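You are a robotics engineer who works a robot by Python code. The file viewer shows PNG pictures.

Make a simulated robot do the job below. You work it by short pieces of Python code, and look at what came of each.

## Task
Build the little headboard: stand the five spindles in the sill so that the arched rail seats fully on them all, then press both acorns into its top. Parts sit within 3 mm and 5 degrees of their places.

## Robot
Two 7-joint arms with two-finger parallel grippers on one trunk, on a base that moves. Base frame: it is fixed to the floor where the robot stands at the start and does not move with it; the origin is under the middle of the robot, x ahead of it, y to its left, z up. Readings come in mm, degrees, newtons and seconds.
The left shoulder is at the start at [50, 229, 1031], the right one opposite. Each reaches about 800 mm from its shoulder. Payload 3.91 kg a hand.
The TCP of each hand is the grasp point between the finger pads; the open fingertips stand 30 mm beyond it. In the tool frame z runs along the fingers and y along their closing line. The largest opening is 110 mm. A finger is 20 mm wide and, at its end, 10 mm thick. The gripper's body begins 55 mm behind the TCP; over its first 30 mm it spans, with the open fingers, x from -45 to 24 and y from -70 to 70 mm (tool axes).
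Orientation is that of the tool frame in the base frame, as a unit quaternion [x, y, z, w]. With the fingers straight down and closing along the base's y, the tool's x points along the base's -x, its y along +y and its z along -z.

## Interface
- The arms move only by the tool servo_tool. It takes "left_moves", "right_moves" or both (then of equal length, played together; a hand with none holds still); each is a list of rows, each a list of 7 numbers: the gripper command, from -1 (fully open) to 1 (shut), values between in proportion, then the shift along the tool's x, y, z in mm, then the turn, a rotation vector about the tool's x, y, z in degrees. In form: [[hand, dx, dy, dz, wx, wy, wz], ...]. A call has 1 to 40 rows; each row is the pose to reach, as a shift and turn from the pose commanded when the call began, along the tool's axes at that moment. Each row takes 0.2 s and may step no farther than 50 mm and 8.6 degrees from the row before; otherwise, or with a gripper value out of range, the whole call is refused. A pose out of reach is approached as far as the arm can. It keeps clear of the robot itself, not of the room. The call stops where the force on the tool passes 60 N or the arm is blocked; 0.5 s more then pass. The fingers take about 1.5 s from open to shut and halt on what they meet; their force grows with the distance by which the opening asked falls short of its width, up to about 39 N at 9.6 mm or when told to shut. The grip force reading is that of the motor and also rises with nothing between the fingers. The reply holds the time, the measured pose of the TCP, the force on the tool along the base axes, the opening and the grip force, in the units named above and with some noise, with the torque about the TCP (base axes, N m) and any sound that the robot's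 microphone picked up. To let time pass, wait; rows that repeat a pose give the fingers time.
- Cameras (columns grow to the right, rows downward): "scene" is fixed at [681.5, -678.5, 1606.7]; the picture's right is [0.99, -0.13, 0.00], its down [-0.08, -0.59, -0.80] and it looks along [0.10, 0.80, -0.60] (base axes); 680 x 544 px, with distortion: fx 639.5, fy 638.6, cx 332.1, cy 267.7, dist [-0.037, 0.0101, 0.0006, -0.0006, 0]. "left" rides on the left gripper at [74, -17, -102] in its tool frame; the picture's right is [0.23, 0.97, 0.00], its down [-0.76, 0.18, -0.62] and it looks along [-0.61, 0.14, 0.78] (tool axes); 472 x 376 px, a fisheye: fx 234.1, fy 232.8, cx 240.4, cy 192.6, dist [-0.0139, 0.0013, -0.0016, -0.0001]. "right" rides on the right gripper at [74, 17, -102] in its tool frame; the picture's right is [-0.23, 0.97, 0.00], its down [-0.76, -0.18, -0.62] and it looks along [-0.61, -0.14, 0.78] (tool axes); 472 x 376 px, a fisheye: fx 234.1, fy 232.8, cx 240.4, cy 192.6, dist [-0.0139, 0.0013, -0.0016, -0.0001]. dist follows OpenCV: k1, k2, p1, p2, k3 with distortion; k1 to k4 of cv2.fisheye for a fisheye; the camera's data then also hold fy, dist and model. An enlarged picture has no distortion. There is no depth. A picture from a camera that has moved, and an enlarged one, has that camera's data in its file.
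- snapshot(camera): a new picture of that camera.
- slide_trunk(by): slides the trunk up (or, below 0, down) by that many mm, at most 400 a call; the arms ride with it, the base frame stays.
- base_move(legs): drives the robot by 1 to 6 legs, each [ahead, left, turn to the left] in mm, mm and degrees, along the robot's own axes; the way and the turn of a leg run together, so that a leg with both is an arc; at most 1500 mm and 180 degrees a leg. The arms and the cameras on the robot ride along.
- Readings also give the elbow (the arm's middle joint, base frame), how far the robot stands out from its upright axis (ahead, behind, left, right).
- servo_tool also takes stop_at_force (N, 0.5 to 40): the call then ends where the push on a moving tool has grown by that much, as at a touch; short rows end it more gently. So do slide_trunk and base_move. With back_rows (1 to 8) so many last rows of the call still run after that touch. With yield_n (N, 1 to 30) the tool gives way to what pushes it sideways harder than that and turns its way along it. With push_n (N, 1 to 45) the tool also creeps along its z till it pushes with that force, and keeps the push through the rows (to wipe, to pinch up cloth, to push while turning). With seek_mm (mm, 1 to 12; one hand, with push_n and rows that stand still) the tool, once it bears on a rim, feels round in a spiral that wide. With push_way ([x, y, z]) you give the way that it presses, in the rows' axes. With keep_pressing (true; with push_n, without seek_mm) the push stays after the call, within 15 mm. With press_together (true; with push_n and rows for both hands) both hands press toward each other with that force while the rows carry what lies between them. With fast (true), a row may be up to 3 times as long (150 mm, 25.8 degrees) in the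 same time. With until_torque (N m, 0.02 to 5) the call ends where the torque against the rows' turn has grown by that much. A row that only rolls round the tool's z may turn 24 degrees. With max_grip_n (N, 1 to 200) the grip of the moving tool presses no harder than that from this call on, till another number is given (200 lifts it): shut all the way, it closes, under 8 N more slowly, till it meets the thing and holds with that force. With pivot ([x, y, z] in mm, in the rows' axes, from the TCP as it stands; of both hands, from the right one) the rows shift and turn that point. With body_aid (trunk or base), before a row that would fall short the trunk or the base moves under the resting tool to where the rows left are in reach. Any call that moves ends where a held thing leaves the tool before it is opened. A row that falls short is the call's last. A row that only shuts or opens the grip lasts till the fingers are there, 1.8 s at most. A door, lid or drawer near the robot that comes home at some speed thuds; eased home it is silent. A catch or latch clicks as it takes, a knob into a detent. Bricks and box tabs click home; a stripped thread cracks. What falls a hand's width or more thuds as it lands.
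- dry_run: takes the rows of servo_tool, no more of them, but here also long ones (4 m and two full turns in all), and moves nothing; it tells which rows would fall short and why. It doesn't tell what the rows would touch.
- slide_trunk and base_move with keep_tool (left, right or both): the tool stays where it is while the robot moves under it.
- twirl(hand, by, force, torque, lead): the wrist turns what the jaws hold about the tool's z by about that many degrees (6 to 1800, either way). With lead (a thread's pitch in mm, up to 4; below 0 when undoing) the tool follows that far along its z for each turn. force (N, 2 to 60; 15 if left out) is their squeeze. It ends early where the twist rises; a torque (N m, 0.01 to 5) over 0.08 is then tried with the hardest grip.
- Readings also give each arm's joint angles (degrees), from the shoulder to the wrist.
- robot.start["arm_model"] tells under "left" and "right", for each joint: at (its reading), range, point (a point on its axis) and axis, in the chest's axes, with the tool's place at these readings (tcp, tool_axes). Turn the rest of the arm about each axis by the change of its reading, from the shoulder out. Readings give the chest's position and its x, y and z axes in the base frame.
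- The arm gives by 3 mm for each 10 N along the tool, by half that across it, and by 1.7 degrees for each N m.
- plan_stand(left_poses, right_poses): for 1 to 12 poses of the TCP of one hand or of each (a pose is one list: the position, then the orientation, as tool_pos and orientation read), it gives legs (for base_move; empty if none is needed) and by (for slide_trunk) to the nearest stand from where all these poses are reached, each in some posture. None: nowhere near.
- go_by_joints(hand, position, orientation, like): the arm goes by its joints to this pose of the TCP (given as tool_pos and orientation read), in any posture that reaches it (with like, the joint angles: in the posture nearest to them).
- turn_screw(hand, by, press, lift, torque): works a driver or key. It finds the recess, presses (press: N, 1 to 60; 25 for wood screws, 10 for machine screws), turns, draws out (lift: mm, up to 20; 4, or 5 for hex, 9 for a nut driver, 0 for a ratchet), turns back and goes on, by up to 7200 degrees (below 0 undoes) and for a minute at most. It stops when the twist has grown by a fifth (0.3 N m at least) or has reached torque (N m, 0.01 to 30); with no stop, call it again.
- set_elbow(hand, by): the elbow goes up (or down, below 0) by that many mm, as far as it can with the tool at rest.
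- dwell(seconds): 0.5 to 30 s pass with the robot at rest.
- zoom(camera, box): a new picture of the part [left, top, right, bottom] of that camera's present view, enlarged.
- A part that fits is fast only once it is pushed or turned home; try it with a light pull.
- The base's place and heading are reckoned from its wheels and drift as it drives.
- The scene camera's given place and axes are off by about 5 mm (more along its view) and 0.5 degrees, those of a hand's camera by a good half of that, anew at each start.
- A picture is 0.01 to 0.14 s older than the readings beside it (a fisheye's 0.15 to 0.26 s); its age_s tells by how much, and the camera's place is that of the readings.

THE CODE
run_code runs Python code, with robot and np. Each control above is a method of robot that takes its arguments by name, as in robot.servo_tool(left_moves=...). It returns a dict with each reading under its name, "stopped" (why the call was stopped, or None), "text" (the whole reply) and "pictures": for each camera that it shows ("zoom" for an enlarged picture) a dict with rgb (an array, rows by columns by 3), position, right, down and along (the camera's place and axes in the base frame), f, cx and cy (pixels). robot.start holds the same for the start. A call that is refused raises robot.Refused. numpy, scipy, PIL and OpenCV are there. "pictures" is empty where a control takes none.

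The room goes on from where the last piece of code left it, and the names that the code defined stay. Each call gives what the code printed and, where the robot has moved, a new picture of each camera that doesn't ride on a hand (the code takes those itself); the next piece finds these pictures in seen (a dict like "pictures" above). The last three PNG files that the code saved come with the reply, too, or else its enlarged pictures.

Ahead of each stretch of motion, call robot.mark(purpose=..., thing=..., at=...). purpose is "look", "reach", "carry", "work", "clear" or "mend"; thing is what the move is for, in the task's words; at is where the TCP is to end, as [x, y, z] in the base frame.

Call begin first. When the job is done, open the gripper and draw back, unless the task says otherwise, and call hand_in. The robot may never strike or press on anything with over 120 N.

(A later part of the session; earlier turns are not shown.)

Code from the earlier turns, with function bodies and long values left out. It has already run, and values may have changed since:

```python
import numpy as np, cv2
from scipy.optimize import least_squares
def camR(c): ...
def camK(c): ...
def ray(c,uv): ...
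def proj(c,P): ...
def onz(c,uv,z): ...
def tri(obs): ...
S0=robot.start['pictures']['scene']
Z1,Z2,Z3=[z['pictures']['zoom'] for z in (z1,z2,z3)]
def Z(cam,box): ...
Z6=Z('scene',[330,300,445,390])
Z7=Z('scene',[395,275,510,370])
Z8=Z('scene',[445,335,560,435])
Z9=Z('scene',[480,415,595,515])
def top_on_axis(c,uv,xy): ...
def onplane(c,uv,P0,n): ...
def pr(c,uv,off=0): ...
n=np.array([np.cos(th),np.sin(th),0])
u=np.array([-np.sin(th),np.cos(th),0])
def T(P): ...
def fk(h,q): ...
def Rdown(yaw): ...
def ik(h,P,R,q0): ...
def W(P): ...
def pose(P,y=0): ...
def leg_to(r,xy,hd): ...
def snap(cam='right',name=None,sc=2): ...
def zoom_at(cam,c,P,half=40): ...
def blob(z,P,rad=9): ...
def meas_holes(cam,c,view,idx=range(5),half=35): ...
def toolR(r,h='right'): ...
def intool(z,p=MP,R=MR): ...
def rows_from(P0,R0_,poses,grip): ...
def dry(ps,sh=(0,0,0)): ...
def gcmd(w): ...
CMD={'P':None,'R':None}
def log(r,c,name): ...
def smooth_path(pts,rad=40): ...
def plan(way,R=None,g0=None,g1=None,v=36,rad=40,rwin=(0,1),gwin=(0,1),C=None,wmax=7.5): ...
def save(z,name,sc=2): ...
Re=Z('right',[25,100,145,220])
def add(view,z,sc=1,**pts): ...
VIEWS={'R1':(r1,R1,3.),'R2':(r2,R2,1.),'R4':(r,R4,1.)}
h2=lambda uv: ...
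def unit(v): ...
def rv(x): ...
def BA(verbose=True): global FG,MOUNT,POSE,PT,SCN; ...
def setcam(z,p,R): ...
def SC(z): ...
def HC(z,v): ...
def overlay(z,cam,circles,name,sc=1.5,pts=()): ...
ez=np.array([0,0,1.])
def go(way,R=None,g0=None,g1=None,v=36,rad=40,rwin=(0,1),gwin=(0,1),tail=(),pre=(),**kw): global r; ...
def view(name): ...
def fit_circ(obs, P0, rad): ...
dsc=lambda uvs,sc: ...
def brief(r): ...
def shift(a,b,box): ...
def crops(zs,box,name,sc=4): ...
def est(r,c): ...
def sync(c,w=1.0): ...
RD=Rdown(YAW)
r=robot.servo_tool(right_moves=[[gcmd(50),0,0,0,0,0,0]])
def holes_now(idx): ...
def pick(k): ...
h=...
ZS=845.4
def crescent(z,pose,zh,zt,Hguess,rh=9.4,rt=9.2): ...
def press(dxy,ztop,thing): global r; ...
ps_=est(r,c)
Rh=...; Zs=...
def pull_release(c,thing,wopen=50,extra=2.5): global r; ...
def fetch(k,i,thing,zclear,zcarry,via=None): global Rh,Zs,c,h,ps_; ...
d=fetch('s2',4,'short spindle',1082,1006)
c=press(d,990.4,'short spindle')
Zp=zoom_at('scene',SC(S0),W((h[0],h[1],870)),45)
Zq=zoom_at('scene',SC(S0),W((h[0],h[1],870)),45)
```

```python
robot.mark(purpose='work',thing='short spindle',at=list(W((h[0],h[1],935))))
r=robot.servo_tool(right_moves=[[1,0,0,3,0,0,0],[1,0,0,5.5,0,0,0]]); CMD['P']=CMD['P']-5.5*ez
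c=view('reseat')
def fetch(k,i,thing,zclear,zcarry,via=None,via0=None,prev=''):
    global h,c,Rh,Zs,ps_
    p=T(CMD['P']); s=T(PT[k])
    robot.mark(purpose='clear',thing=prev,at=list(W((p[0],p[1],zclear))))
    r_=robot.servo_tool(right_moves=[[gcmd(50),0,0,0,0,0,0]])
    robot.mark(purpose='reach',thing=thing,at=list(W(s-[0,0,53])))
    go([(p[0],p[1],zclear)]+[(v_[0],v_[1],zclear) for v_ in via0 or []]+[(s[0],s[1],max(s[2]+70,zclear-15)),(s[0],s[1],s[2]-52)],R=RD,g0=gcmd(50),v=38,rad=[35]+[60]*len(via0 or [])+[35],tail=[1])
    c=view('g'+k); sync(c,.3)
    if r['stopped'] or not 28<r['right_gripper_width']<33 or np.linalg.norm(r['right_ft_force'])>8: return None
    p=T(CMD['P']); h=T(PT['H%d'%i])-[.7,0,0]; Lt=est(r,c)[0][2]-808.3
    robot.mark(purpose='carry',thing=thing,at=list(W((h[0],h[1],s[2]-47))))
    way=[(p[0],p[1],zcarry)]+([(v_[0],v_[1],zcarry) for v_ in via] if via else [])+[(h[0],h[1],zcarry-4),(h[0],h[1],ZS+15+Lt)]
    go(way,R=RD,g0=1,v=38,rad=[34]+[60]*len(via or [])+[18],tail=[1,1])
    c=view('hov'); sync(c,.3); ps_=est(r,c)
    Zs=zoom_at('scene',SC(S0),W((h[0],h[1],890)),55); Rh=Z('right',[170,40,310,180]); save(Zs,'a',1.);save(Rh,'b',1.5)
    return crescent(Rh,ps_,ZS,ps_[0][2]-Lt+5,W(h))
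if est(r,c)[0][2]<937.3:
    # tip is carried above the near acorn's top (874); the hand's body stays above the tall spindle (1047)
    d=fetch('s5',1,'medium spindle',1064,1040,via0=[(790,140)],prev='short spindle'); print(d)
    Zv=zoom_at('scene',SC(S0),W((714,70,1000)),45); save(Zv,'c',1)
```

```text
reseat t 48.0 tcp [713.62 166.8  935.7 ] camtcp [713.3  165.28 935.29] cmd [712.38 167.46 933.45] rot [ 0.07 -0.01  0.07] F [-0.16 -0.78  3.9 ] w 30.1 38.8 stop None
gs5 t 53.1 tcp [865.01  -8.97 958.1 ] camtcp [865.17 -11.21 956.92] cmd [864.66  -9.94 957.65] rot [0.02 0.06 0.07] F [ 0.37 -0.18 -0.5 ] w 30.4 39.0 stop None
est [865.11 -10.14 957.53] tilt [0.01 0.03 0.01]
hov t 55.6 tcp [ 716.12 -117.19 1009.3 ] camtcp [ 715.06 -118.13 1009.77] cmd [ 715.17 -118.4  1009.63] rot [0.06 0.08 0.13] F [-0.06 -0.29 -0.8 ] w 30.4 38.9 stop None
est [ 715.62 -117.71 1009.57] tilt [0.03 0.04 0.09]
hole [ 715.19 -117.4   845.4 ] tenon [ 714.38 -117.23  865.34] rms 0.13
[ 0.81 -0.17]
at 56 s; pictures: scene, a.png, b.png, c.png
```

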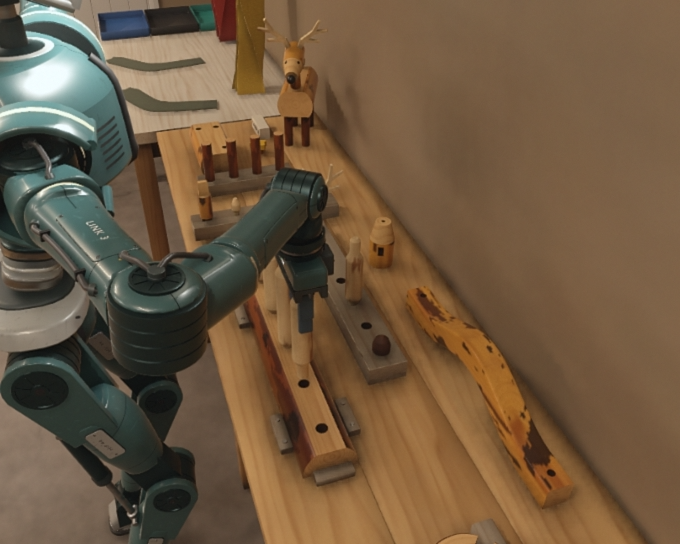

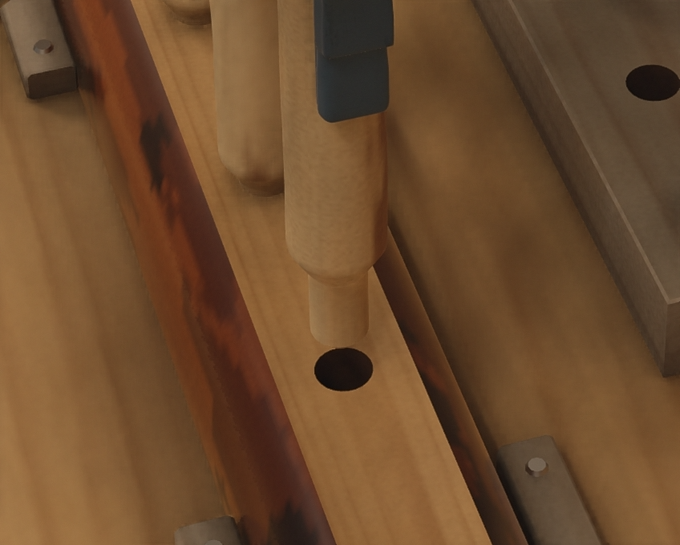

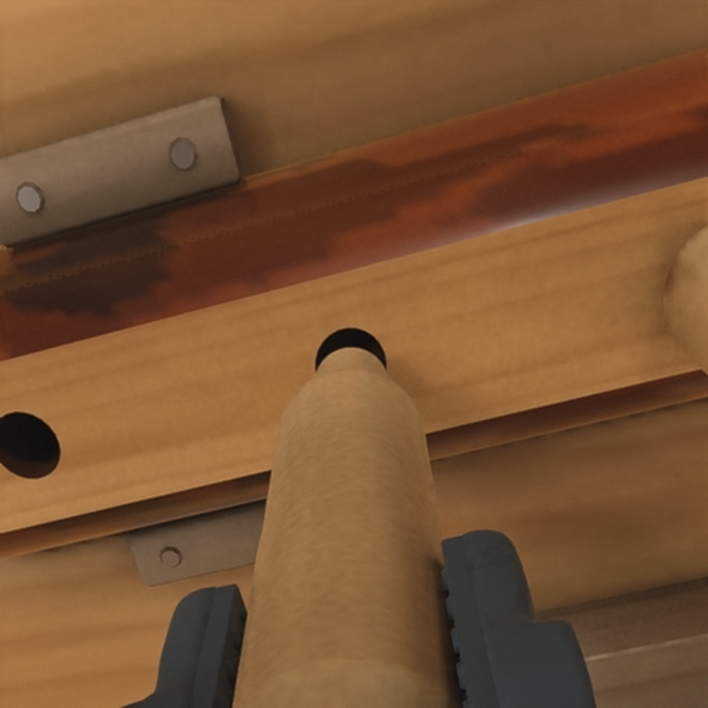

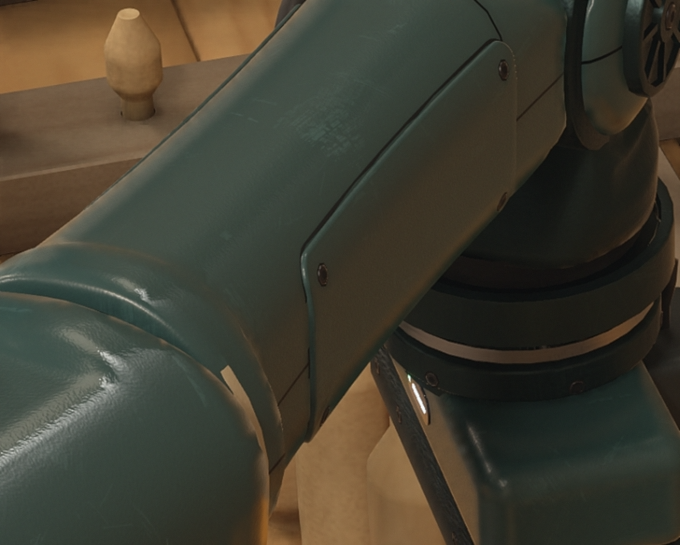

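```python
def seat(dxy,zf,over=5):
    global r
    p=T(CMD['P']); x,y=p[:2]+dxy
    zs=[p[2]-4,p[2]-12,p[2]-20]; zs+=list(np.linspace(p[2]-20,zf-over+2,5)[1:])+[zf-over]
    r=robot.servo_tool(right_moves=rows_from(CMD['P'],CMD['R'],[(W((x,y,z_)),RD) for z_ in zs],1))
    if r['stopped']: CMD['P']=np.array(r['right_tool_pos']);CMD['R']=toolR(r)
    else: CMD['P'],CMD['R']=W((x,y,zs[-1])),RD
    brief(r); return view('seat')
c=seat(d*.7,964.3)
Zs=zoom_at('scene',SC(S0),W((h[0],h[1],870)),55);H=W(h);overlay(Zs,SC(Zs),[(H,9.3),(H+14*ez,15.8)],'a')
```

```text
time: 57.4
right_tool_pos: [725.9, 25.5, 963.0]
right_ft_force: [0.2, -0.2, 10.6]
right_moment: [-0.21, 0.12, -0.03]
right_gripper_width: 30.4
right_grasp_force: 38.8
stops so far: 1
seat t 57.4 tcp [ 716.82 -117.23  963.  ] camtcp [ 714.22 -119.52  962.26] cmd [ 715.87 -118.31  959.3 ] rot [-0.19  0.15  0.08] F [ 0.16 -0.24 10.6 ] w 30.4 38.8 stop None
at 57 s; pictures: scene, a.png
```

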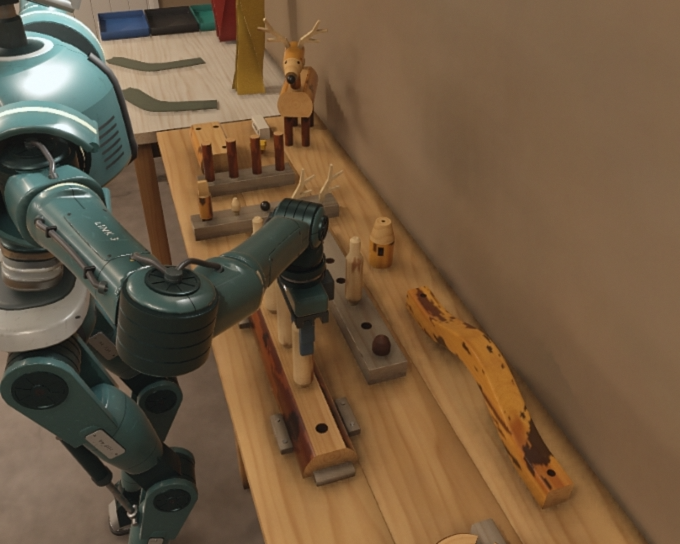

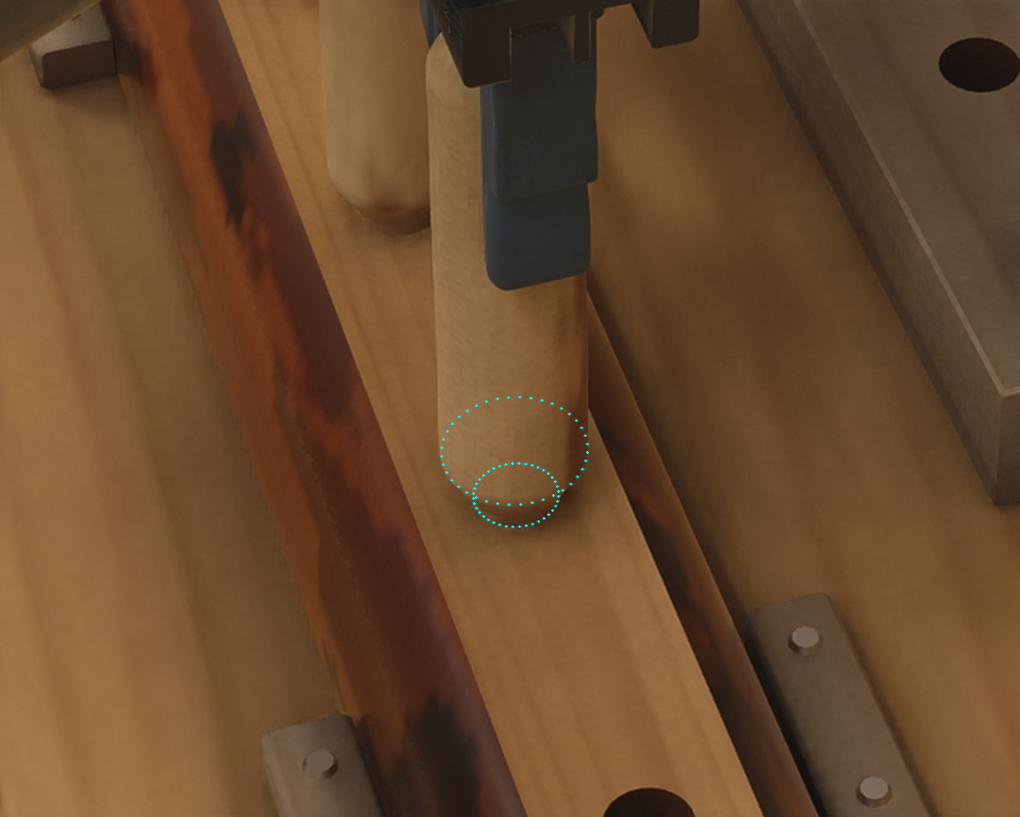

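```python
def fetch(k,i,thing,zclear,zcarry,via=None,via0=None,prev=''):
    global h,c,Rh,Zs,ps_
    p=T(CMD['P']); s=T(PT[k])
    robot.mark(purpose='clear',thing=prev,at=list(W((p[0],p[1],zclear))))
    r_=robot.servo_tool(right_moves=[[gcmd(50),0,0,-3,0,0,0]]*2); CMD['P']=CMD['P']+3*ez
    if r_['right_gripper_width']<40: print('not open');return None
    robot.mark(purpose='reach',thing=thing,at=list(W(s-[0,0,53])))
    go([(p[0],p[1],zclear)]+[(v_[0],v_[1],zclear) for v_ in via0 or []]+[(s[0],s[1],max(s[2]+70,zclear-25)),(s[0],s[1],s[2]-52)],R=RD,g0=gcmd(50),v=38,rad=[35]+[60]*len(via0 or [])+[35],tail=[1])
    c=view('g'+k); sync(c,.3)
    if r['stopped'] or not 28<r['right_gripper_width']<33 or np.linalg.norm(r['right_ft_force'])>8: return None
    p=T(CMD['P']); h=T(PT['H%d'%i])-[.7,0,0]; Lt=est(r,c)[0][2]-808.3
    robot.mark(purpose='carry',thing=thing,at=list(W((h[0],h[1],s[2]-47))))
    way=[(p[0],p[1],zcarry)]+([(v_[0],v_[1],zcarry) for v_ in via] if via else [])+[(h[0],h[1],zcarry-4),(h[0],h[1],ZS+15+Lt)]
    go(way,R=RD,g0=1,v=38,rad=[34]+[60]*len(via or [])+[18],tail=[1,1])
    c=view('hov'); sync(c,.3); ps_=est(r,c)
    Zs=zoom_at('scene',SC(S0),W((h[0],h[1],890)),55); Rh=Z('right',[170,40,310,180]); save(Zs,'a',1.);save(Rh,'b',1.5)
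    return crescent(Rh,ps_,ZS,ps_[0][2]-Lt+5,W(h))
d=fetch('s4',0,'short spindle',1094,1010,via=[(800,-175)],prev='medium spindle'); print(d)
R7=snap('right'); r7=r
```

```text
gs4 t 62.2 tcp [864.14  61.67 932.2 ] camtcp [863.53  59.04 931.17] cmd [863.74  60.12 931.7 ] rot [-0.24  0.16  0.18] F [0.27 1.37 0.  ] w 30.2 39.0 stop None
est [863.89  60.36 931.73] tilt [-0.23  0.09  0.18]
hov t 65.3 tcp [ 717.27 -214.51  983.2 ] camtcp [ 716.43 -216.15  982.58] cmd [ 716.04 -213.46  983.83] rot [-0.05 -0.05  0.12] F [-0.33  0.88  0.7 ] w 30.2 39.0 stop None
est [ 716.88 -215.34  982.91] tilt [-0.09 -0.07  0.15]
hole [ 716.87 -214.28  845.4 ] tenon [ 716.61 -215.25  864.48] rms 0.13
[0.25 0.97]
at 65 s; pictures: scene, a.png, b.png, right.png
```

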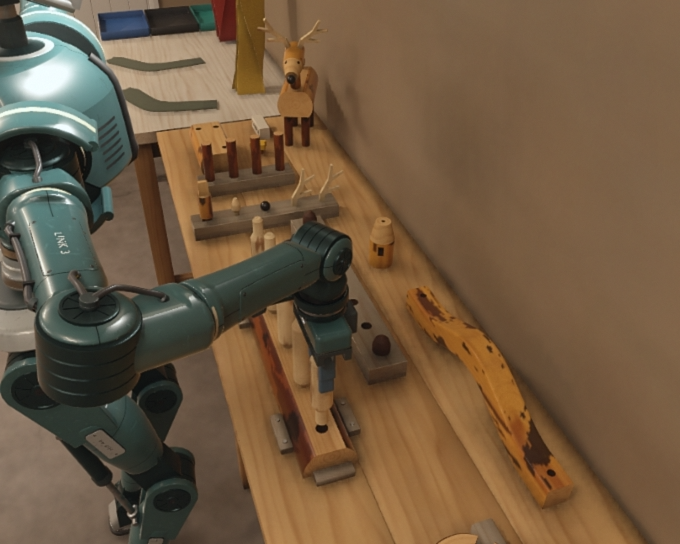

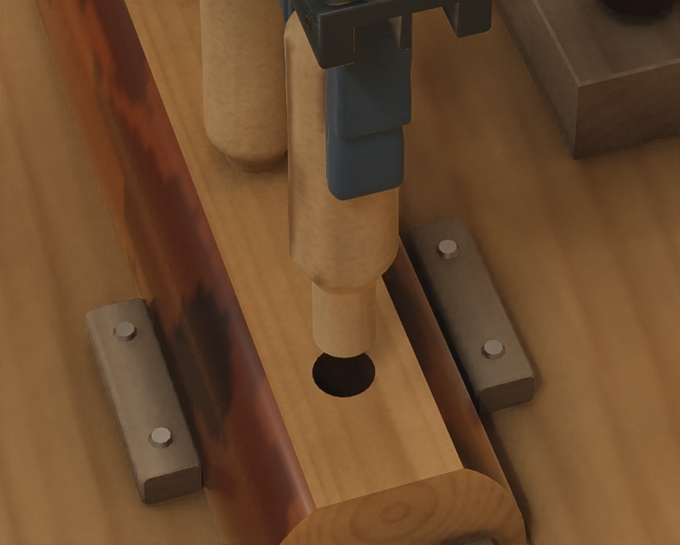

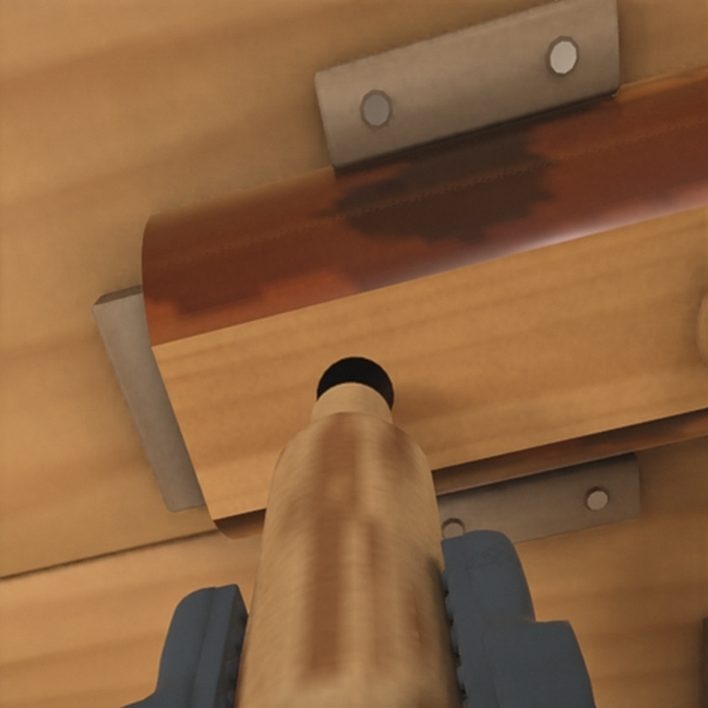

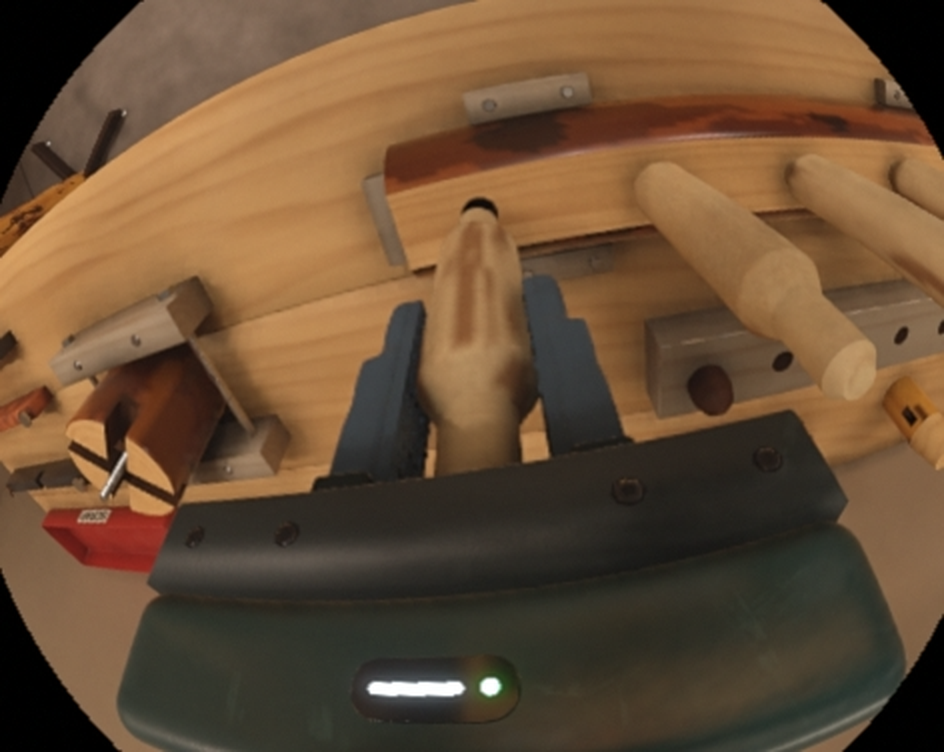

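```python
Ri=Z('right',[310,130,450,230]); save(Ri,'a')
c=seat(d*.9,938.4)
Zg=Z('scene',[275,230,395,390]); save(Zg,'b',1.5)
L3=snap('left'); Lg=zoom_at('left',L3,W((715,-100,1020)),45); save(Lg,'c')
```

```text
time: 67.1
right_tool_pos: [745.5, -67.6, 937.3]
right_ft_force: [-1.6, -0.1, 10.9]
right_moment: [-0.13, 0.15, -0.01]
right_gripper_width: 30.2
right_grasp_force: 39.1
stops so far: 1
seat t 67.1 tcp [ 717.8  -212.37  937.3 ] camtcp [ 715.69 -212.68  937.9 ] cmd [ 716.52 -213.16  933.4 ] rot [-0.26  0.06  0.09] F [-1.59  0.22 10.9 ] w 30.2 39.1 stop None
at 67 s; pictures: scene, b.png, left.png, c.png
```

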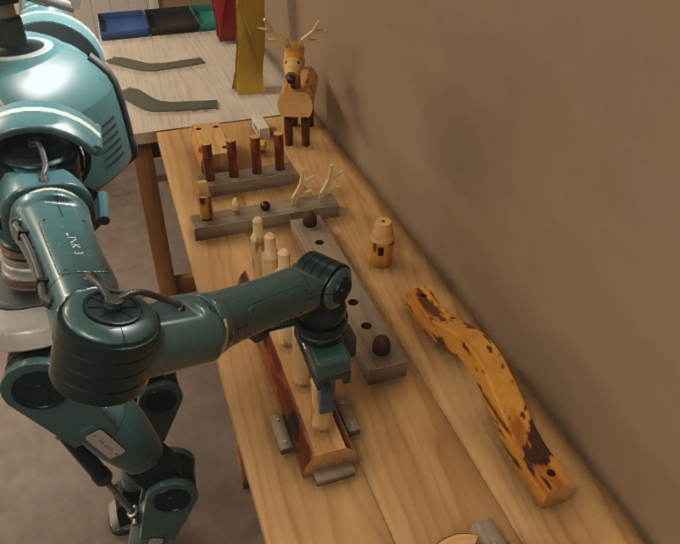

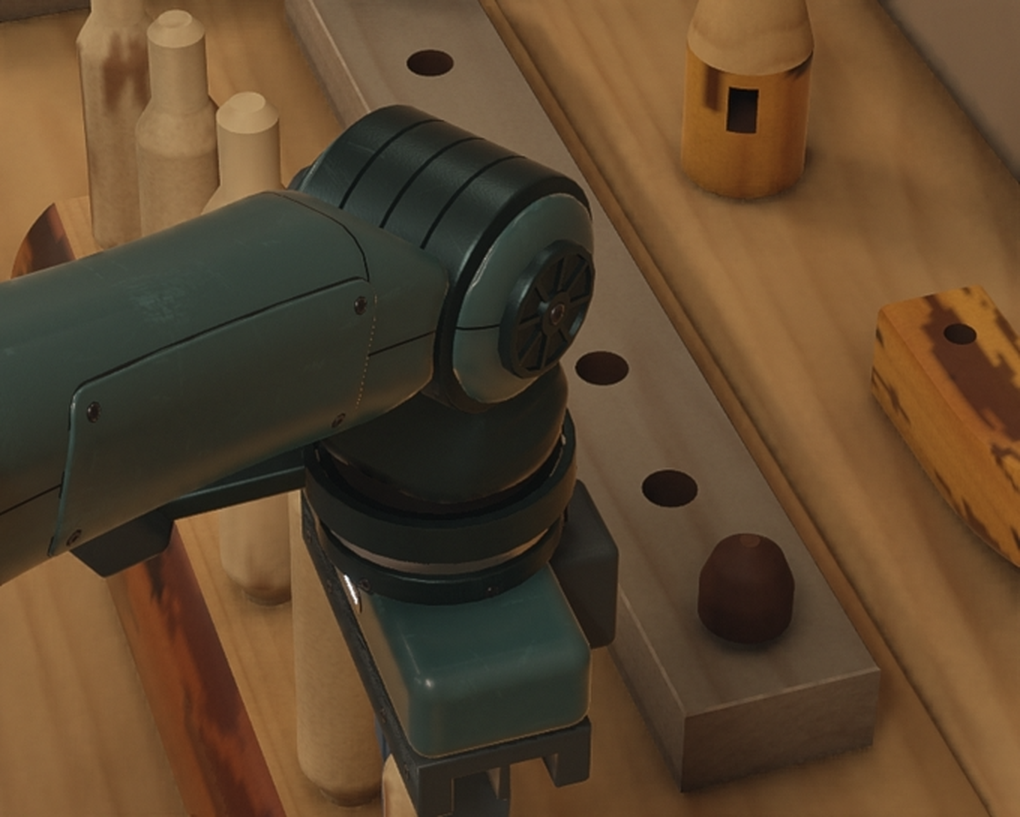

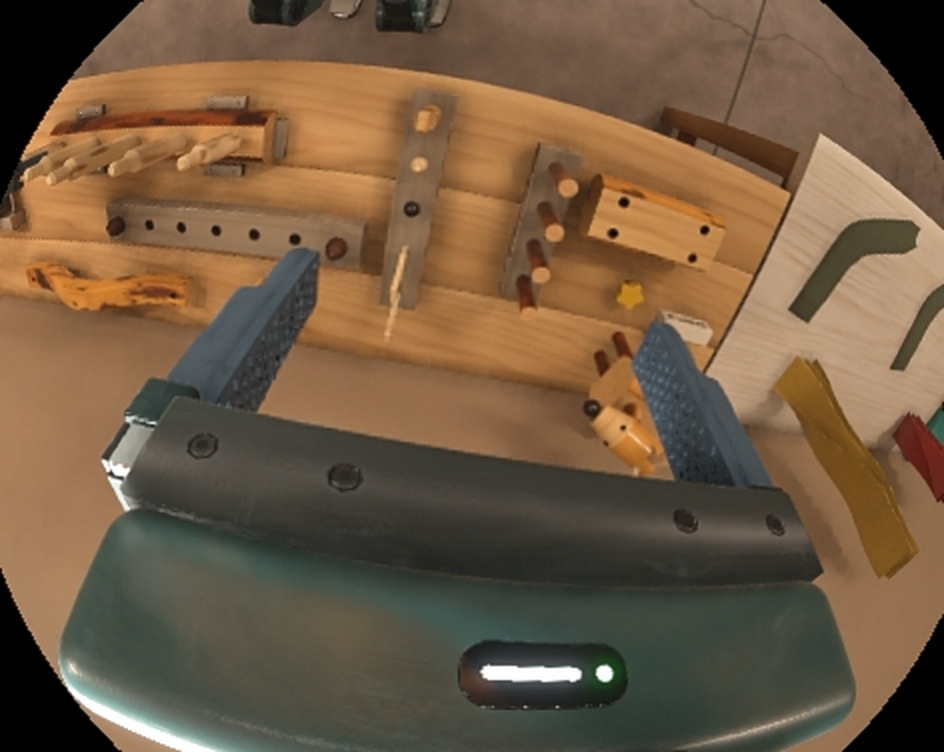

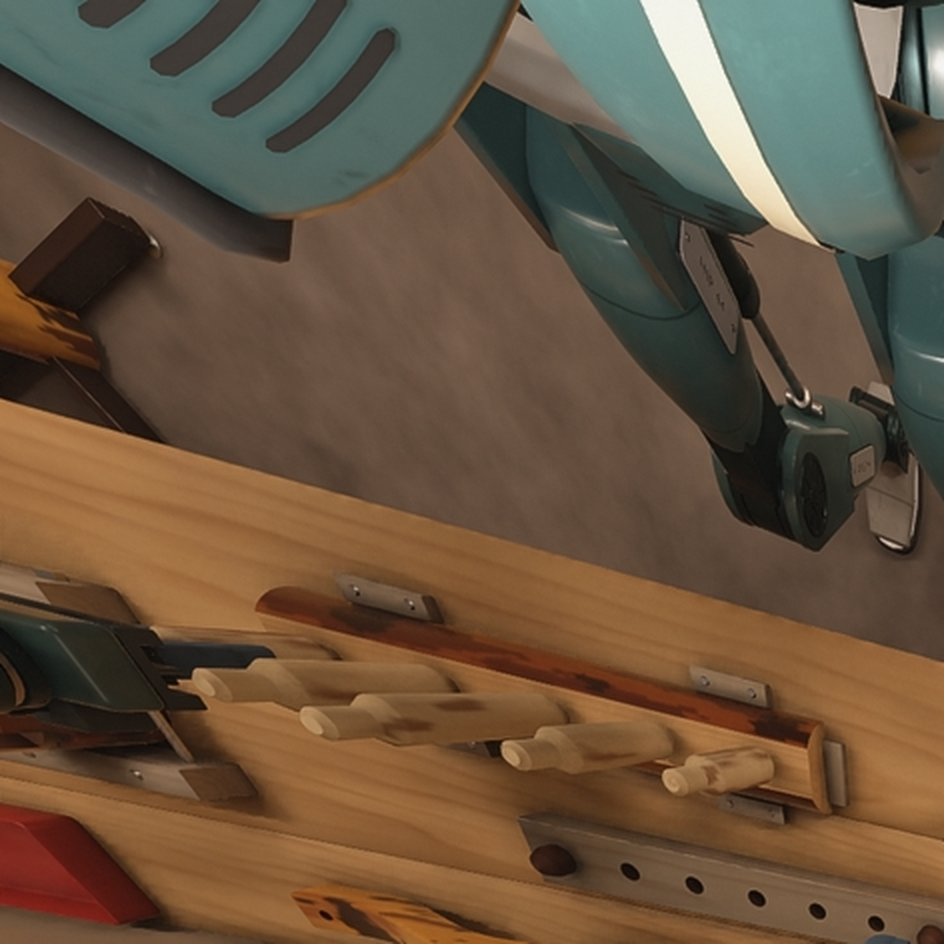

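```python
ZT=802
for c_,uv in [(Z7,(410,170)),(Z8,(430,220)),(Z8,(560,380)),(Z9,(560,200))]: print('back',T(onz(SC(c_),uv,ZT)))
print('back R4',T(onz(HC(Re,'R4'),h2((700,805)),ZT)),T(onz(HC(Re,'R4'),h2((300,885)),ZT)))
print('rack foot',T(top_on_axis(SC(Z6),(229,510),PT['c1'][:2])))
A=onz(SC(Z7),(72,181),ZT);B=onz(SC(Z9),(366,511),ZT);C=onz(SC(Z9),(507,461),ZT);print(T(A),T(B),T(C))
RC=(PT['rA']+PT['rB'])/2; dv=PT['rA']-PT['rB']; yawR=np.degrees(np.arctan2(-dv[0],dv[1])); dv=PT['H4']-PT['H0']; yawS=np.degrees(np.arctan2(-dv[0],dv[1])); print(T(RC),yawR,yawS)
p=T(CMD['P'])
rows,_=plan([(p[0],p[1],1058),(945,-181,1015)],R=Rdown(yawR-90),g0=gcmd(50),g1=gcmd(70),v=40,rad=40,rwin=(.27,1),wmax=8.4)
print(len(rows),robot.dry_run(right_moves=rows)['text'])
```

```text
back [1085.89   23.89  802.  ]
back [1087.22 -176.89  802.  ]
back [1089.56 -247.51  802.  ]
back [1089.48 -346.52  802.  ]
back R4 [1093.92 -178.96  802.  ] [1099.56 -483.23  802.  ]
rack foot [ 830.82 -114.78  799.34]
[972.45  54.13 802.  ] [ 980.8  -415.04  802.  ] [1025.06 -413.83  802.  ]
[ 998.91 -178.69  842.75] 12.235041414346705 11.788806721770337
17 every row is in reach
at 67 s; pictures: scene
```

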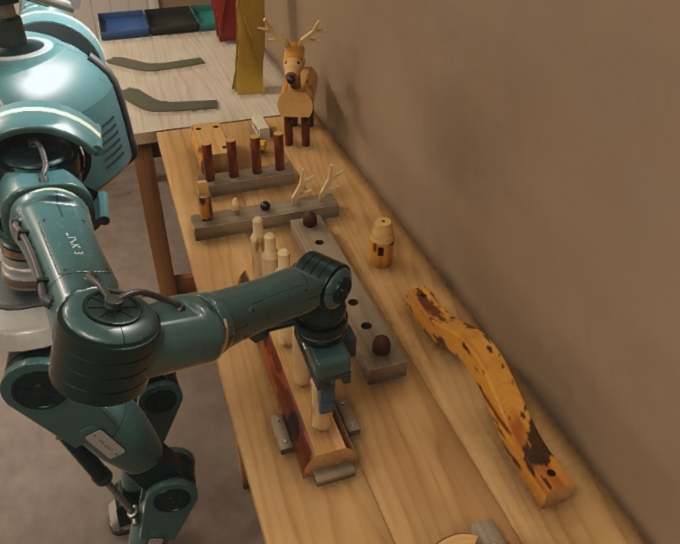

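```python
robot.mark(purpose='clear',thing='short spindle',at=list(W((p[0],p[1],1058))))
r=robot.servo_tool(right_moves=[[gcmd(50),0,0,-3,0,0,0]]*2); CMD['P']=CMD['P']+3*ez
print(r['right_gripper_width'])
robot.mark(purpose='reach',thing='arched rail',at=list(W((998.9,-178.7,880))))
go([(p[0],p[1],1062),(945,-181,1015)],R=Rdown(yawR-90),g0=gcmd(50),g1=gcmd(70),v=40,rad=40,rwin=(.27,1),tail=[gcmd(70)])
R8=view('R8'); r8=r; sync(R8,.3); print(r['right_joint angles'],T(r['right_elbow']))
snap('right')
Zsp=Z('scene',[230,205,350,375]); save(Zsp,'a',1.5)
Lsp=Z('left',[0,65,115,105]); save(Lsp,'b',2)
```

```text
50.5
R8 t 72.0 tcp [ 946.51 -180.87 1015.7 ] camtcp [ 944.53 -181.81 1015.07] cmd [ 945. -181. 1015.] rot [0.21 0.13 0.06] F [ 0.39  0.43 -0.2 ] w 70.9 0.1 stop None
est [ 945.61 -181.29 1015.34] tilt [  0.17   0.25 -88.98]
[91.1, 42.4, -97.4, 59.4, -85.6, 84.6, -74.3] [ 650.58 -251.25 1230.  ]
at 72 s; pictures: scene, right.png, a.png, b.png
```

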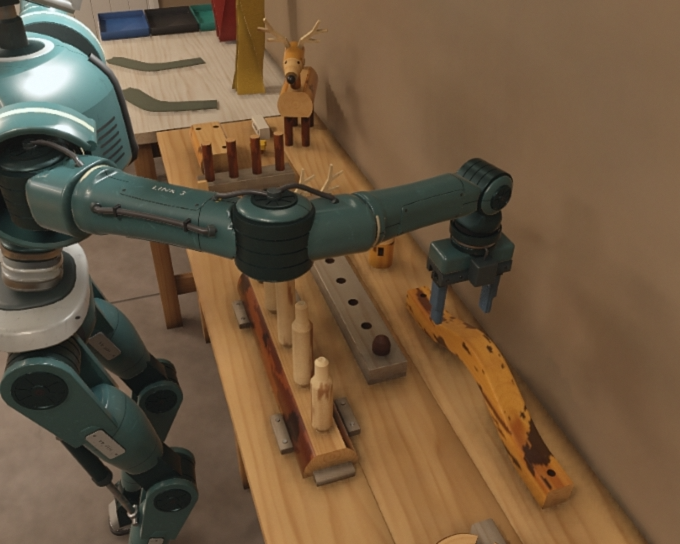

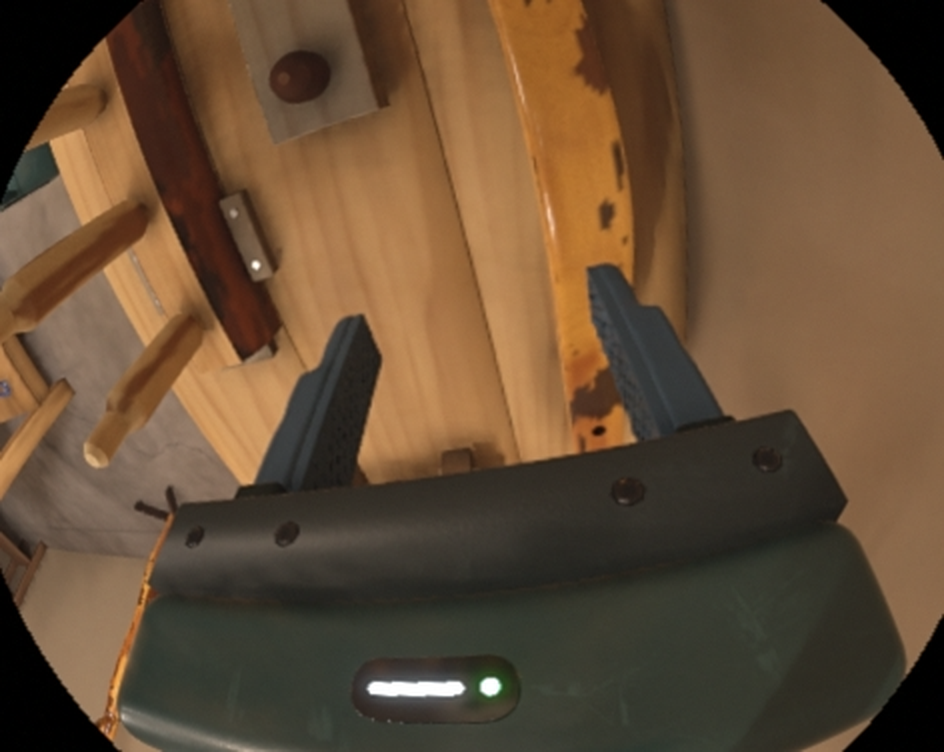

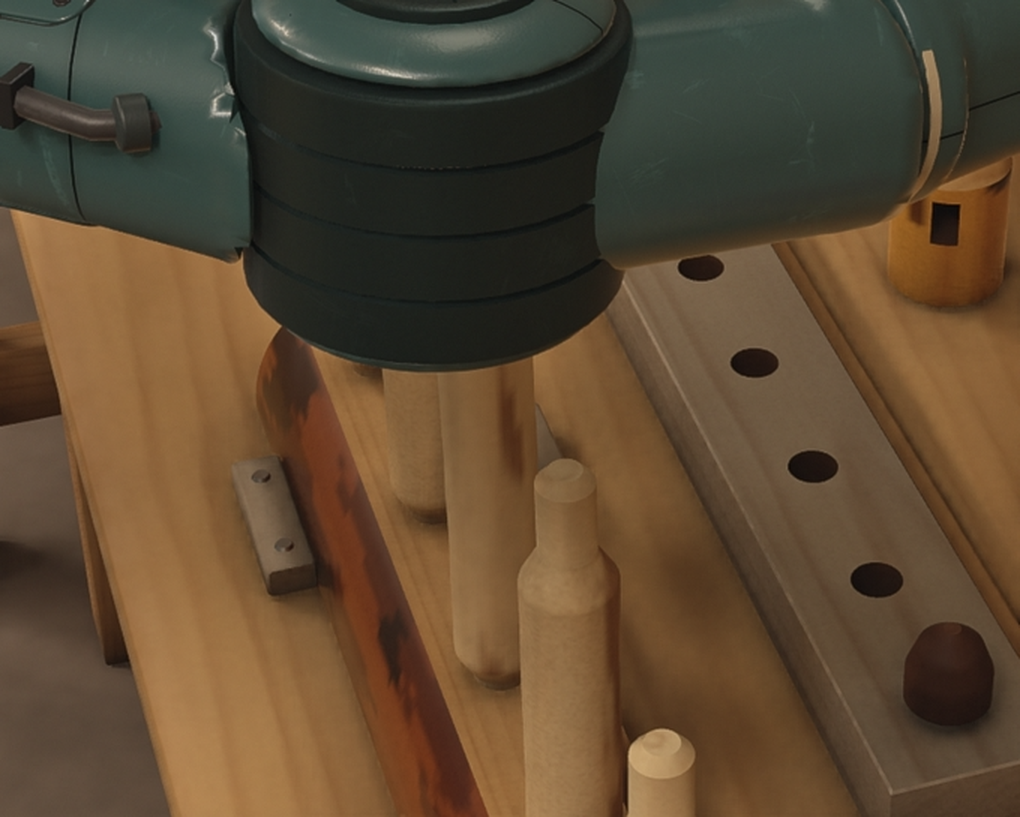

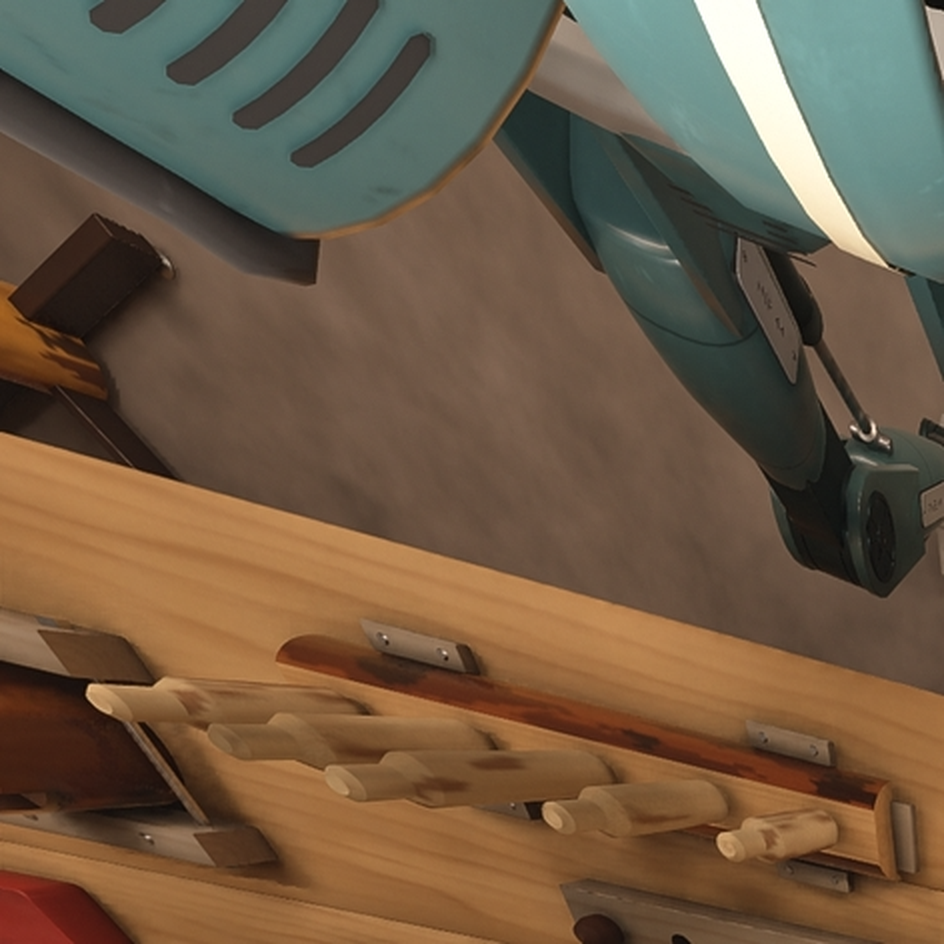

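```python
Ra8=Z('right',[105,15,205,145]); Rb8=Z('right',[255,60,345,235]); Rc8=Z('right',[25,150,125,250])
save(Ra8,'a');save(Rb8,'b');save(Rc8,'c')
print('t0',T(top_on_axis(SC(Zsp),dsc([(660,741)],1.5)[0],(PT['H0']-.7*n)[:2])),'t1',T(top_on_axis(SC(Zsp),dsc([(566,469)],1.5)[0],(PT['H1']-.7*n)[:2])))
```

```text
t0 [ 715.96 -213.44  991.34] t1 [ 715.83 -118.57 1016.47]
at 72 s; pictures: a.png, b.png, c.png
```

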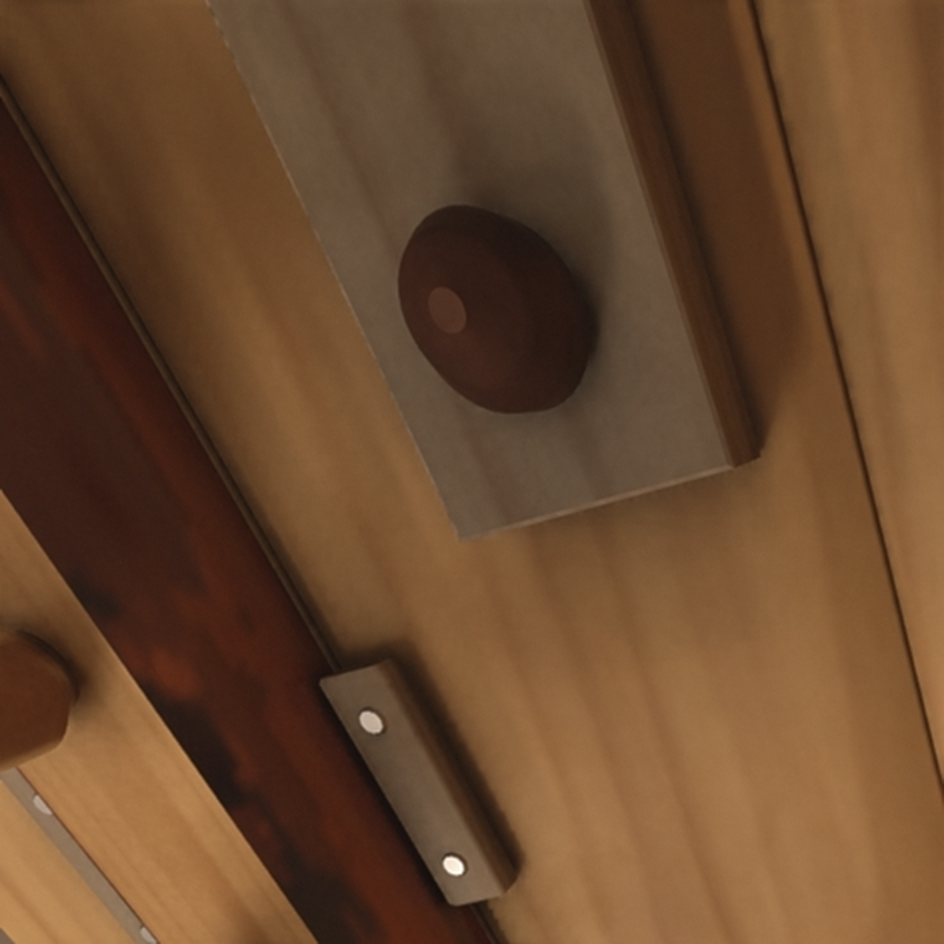

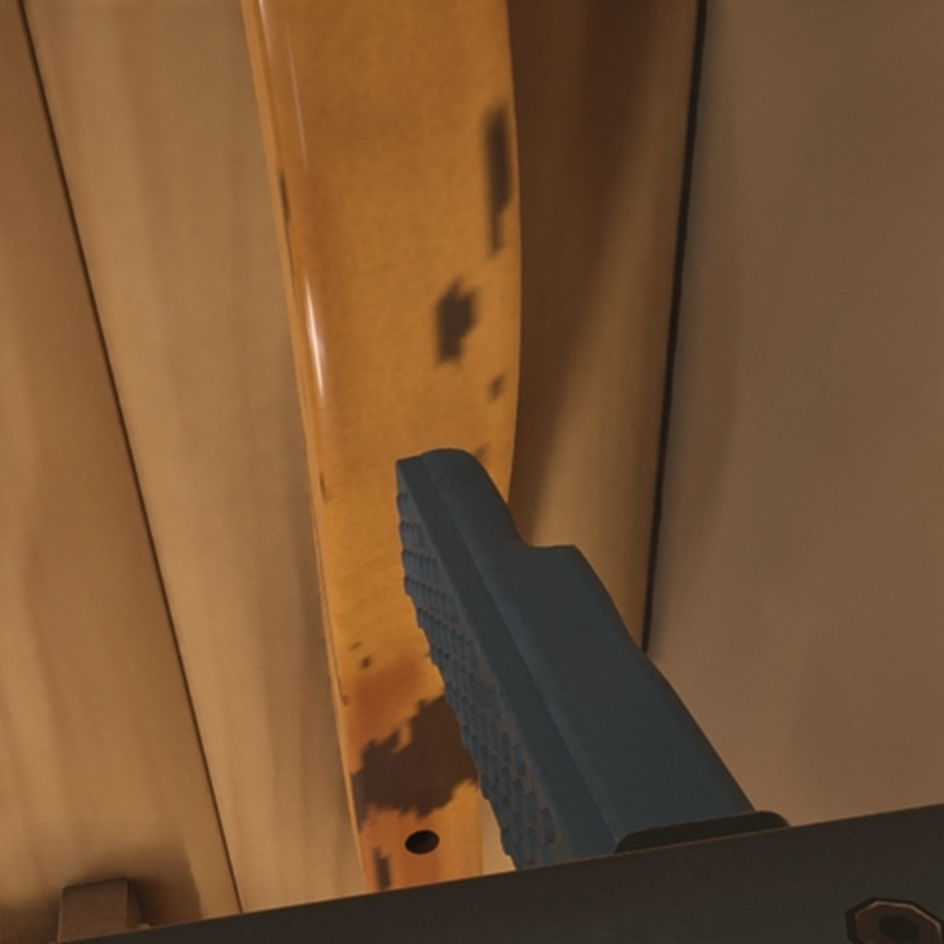

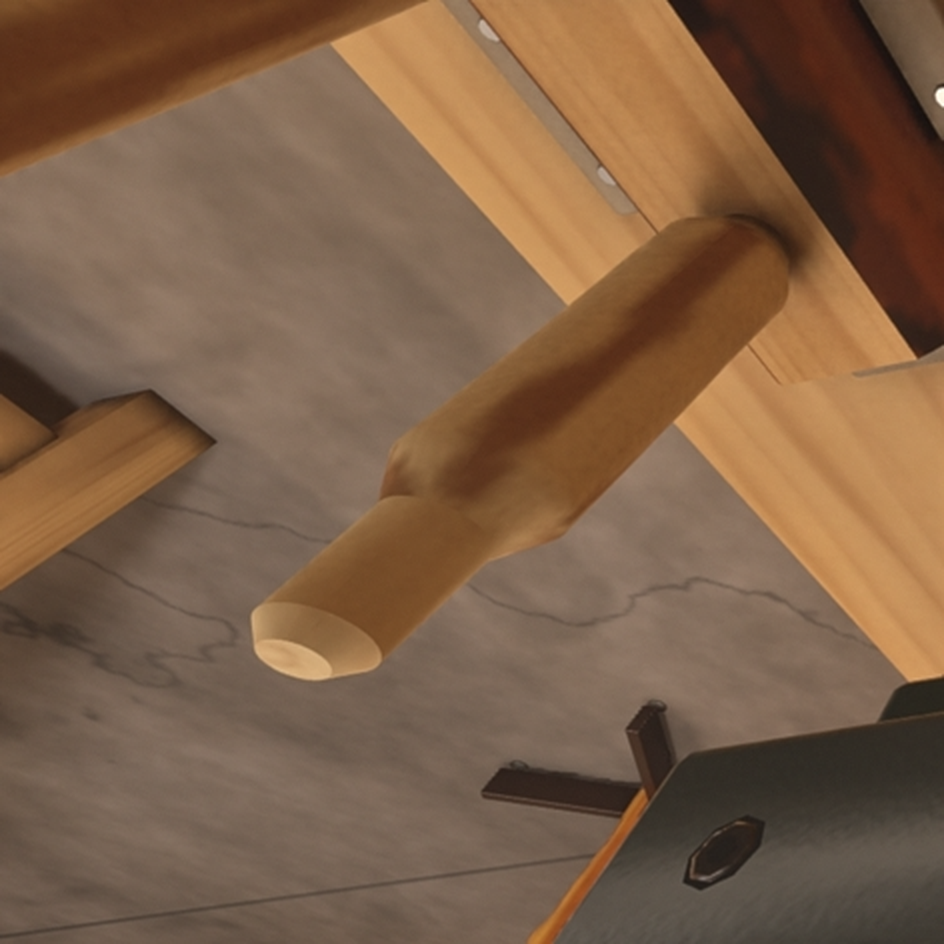

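```python
add('R8',Ra8,2,a0=(447,310),c1=(460,540),c2=(735,467),k1=(371,721),k2=(453,865))
add('R8',Rb8,2,rB=(422,842),p1=(495,386),p0=(456,322)); add('R8',Rc8,2,t0=(293,660))
add('S',Z2,k1=(422,332.7),k2=(441.3,377)); add('S',Z8,p1=(320,109),p0=(268,76)); add('S',Zsp,1.5,t0=(660,741))
add('R4',Re,2,k1=(195,238),k2=(105,267.5))
VIEWS['R8']=(r8,R8,1.)
BA()
r=robot.base_move(legs=[[0,0,15]],keep_tool='right'); print(r['text'])
R9=view('R9'); r9=r; print(T(est(r,R9)[0]),T(r['right_elbow']))
Ra9=Z('right',[105,15,205,145]); Rb9=Z('right',[255,60,345,235]); Rc9=Z('right',[25,150,125,250])
snap('right');L4=snap('left')
```

```text
rms 0.3993234166816583 mount [ 0.26 -0.45  1.29 -0.4  -0.37 -0.23] scene [ -0.78 -11.46   8.13  -0.23  -0.47   0.58] fg [ 9.66  0.96 29.98]
R1 [-2.51 -0.15  0.29  0.01  0.08  0.11] [ 732.29  127.94 1140.33]
R2 [-0.1   0.08 -0.13 -0.02 -0.01  0.02] [ 805.87  157.37 1139.84]
R4 [ 0.26 -0.19  0.01 -0.01 -0.04 -0.02] [ 862.75  269.99 1088.76]
R5 [ 0.28  0.35  0.18  0.02 -0.02  0.02] [ 715.81  -21.01 1050.68]
R8 [-0.24 -0.16 -0.43 -0.02 -0.01 -0.01] [ 945.34 -181.4  1014.91]
H0 [ 718.09 -213.65  845.08]
H1 [ 717.16 -118.55  845.07]
H2 [716.29 -23.46 845.07]
H3 [715.43  71.68 845.05]
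H4 [714.59 166.77 845.03]
a0 [865.92 -79.85 874.  ]
a1 [862.09 340.11 874.6 ]
ball [784.4  441.12 843.1 ]
c1 [ 831.61 -114.68  836.32]
c2 [ 901.37 -114.54  836.3 ]
c3 [826.92 375.01 836.31]
c4 [896.38 375.93 836.44]
head [982.24 211.02 904.55]
k1 [ 772.55 -150.94  813.87]
k2 [ 772.6  -195.    813.92]
p0 [1008.79 -185.42  898.59]
p1 [1017.05 -201.12  897.15]
rA [996.68  31.49 843.41]
rB [1003.97 -388.87  843.99]
s1 [ 862.51  270.55 1039.84]
s2 [863.25 200.76 983.74]
s3 [ 863.18  130.22 1009.77]
s4 [864.34  60.17 984.02]
s5 [ 865.22   -9.89 1010.  ]
t0 [ 716.89 -213.03  990.48]
[('R1', 's3', np.float64(2.8)), ('R2', 'c4', np.float64(1.5)), ('R4', 's2', np.float64(1.4)), ('R4', 's5', np.float64(1.4)), ('R2', 'c1', np.float64(1.3))]
time: 74.8
left_tool_pos: [428.0, 671.4, 1370.7]
left_orientation: [-0.227, 0.974, -0.001, 0.0]
left_ft_force: [0.7, -0.2, 0.0]
left_moment: [-0.02, 0.01, -0.03]
left_gripper_width: 110.1
left_grasp_force: 0.0
left_joint angles: [4.4, 127.1, 34.8, 100.5, -41.5, 113.4, -148.1]
left_elbow: [157.4, 686.8, 1427.1]
right_tool_pos: [963.2, 7.6, 1015.6]
right_orientation: [0.629, 0.778, 0.0, 0.001]
right_ft_force: [0.5, 0.2, 0.0]
right_moment: [-0.01, 0.01, -0.04]
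right_gripper_width: 70.9
right_grasp_force: 0.1
right_joint angles: [91.7, 70.5, -97.0, 78.2, -88.4, 84.8, -68.2]
right_elbow: [701.7, -142.2, 1231.4]
trunk travel left (down, up): [-451.0, 52.0]
robot x, y, heading: [319.4, 241.3, 26.3]
stands out: [532.0, 295.0, 543.0, 571.0]
chest position: [321.1, 242.1, 1230.4]
chest axes: [[0.8967, 0.4426, -0.0001], [-0.4426, 0.8967, 0.0], [0.0, 0.0, 1.0]]
stops so far: 1
R9 t 74.8 tcp [ 946.02 -181.28 1015.6 ] camtcp [ 943.69 -182.49 1014.4 ] cmd [ 945.18 -181.09 1015.1 ] rot [-0.12 -0.16 -0.25] F [0.53 0.1  0.  ] w 70.9 0.1 stop None
[ 944.84 -181.91 1015.03] [ 660.23 -276.94 1231.4 ]
at 75 s; pictures: scene, right.png, left.png
```

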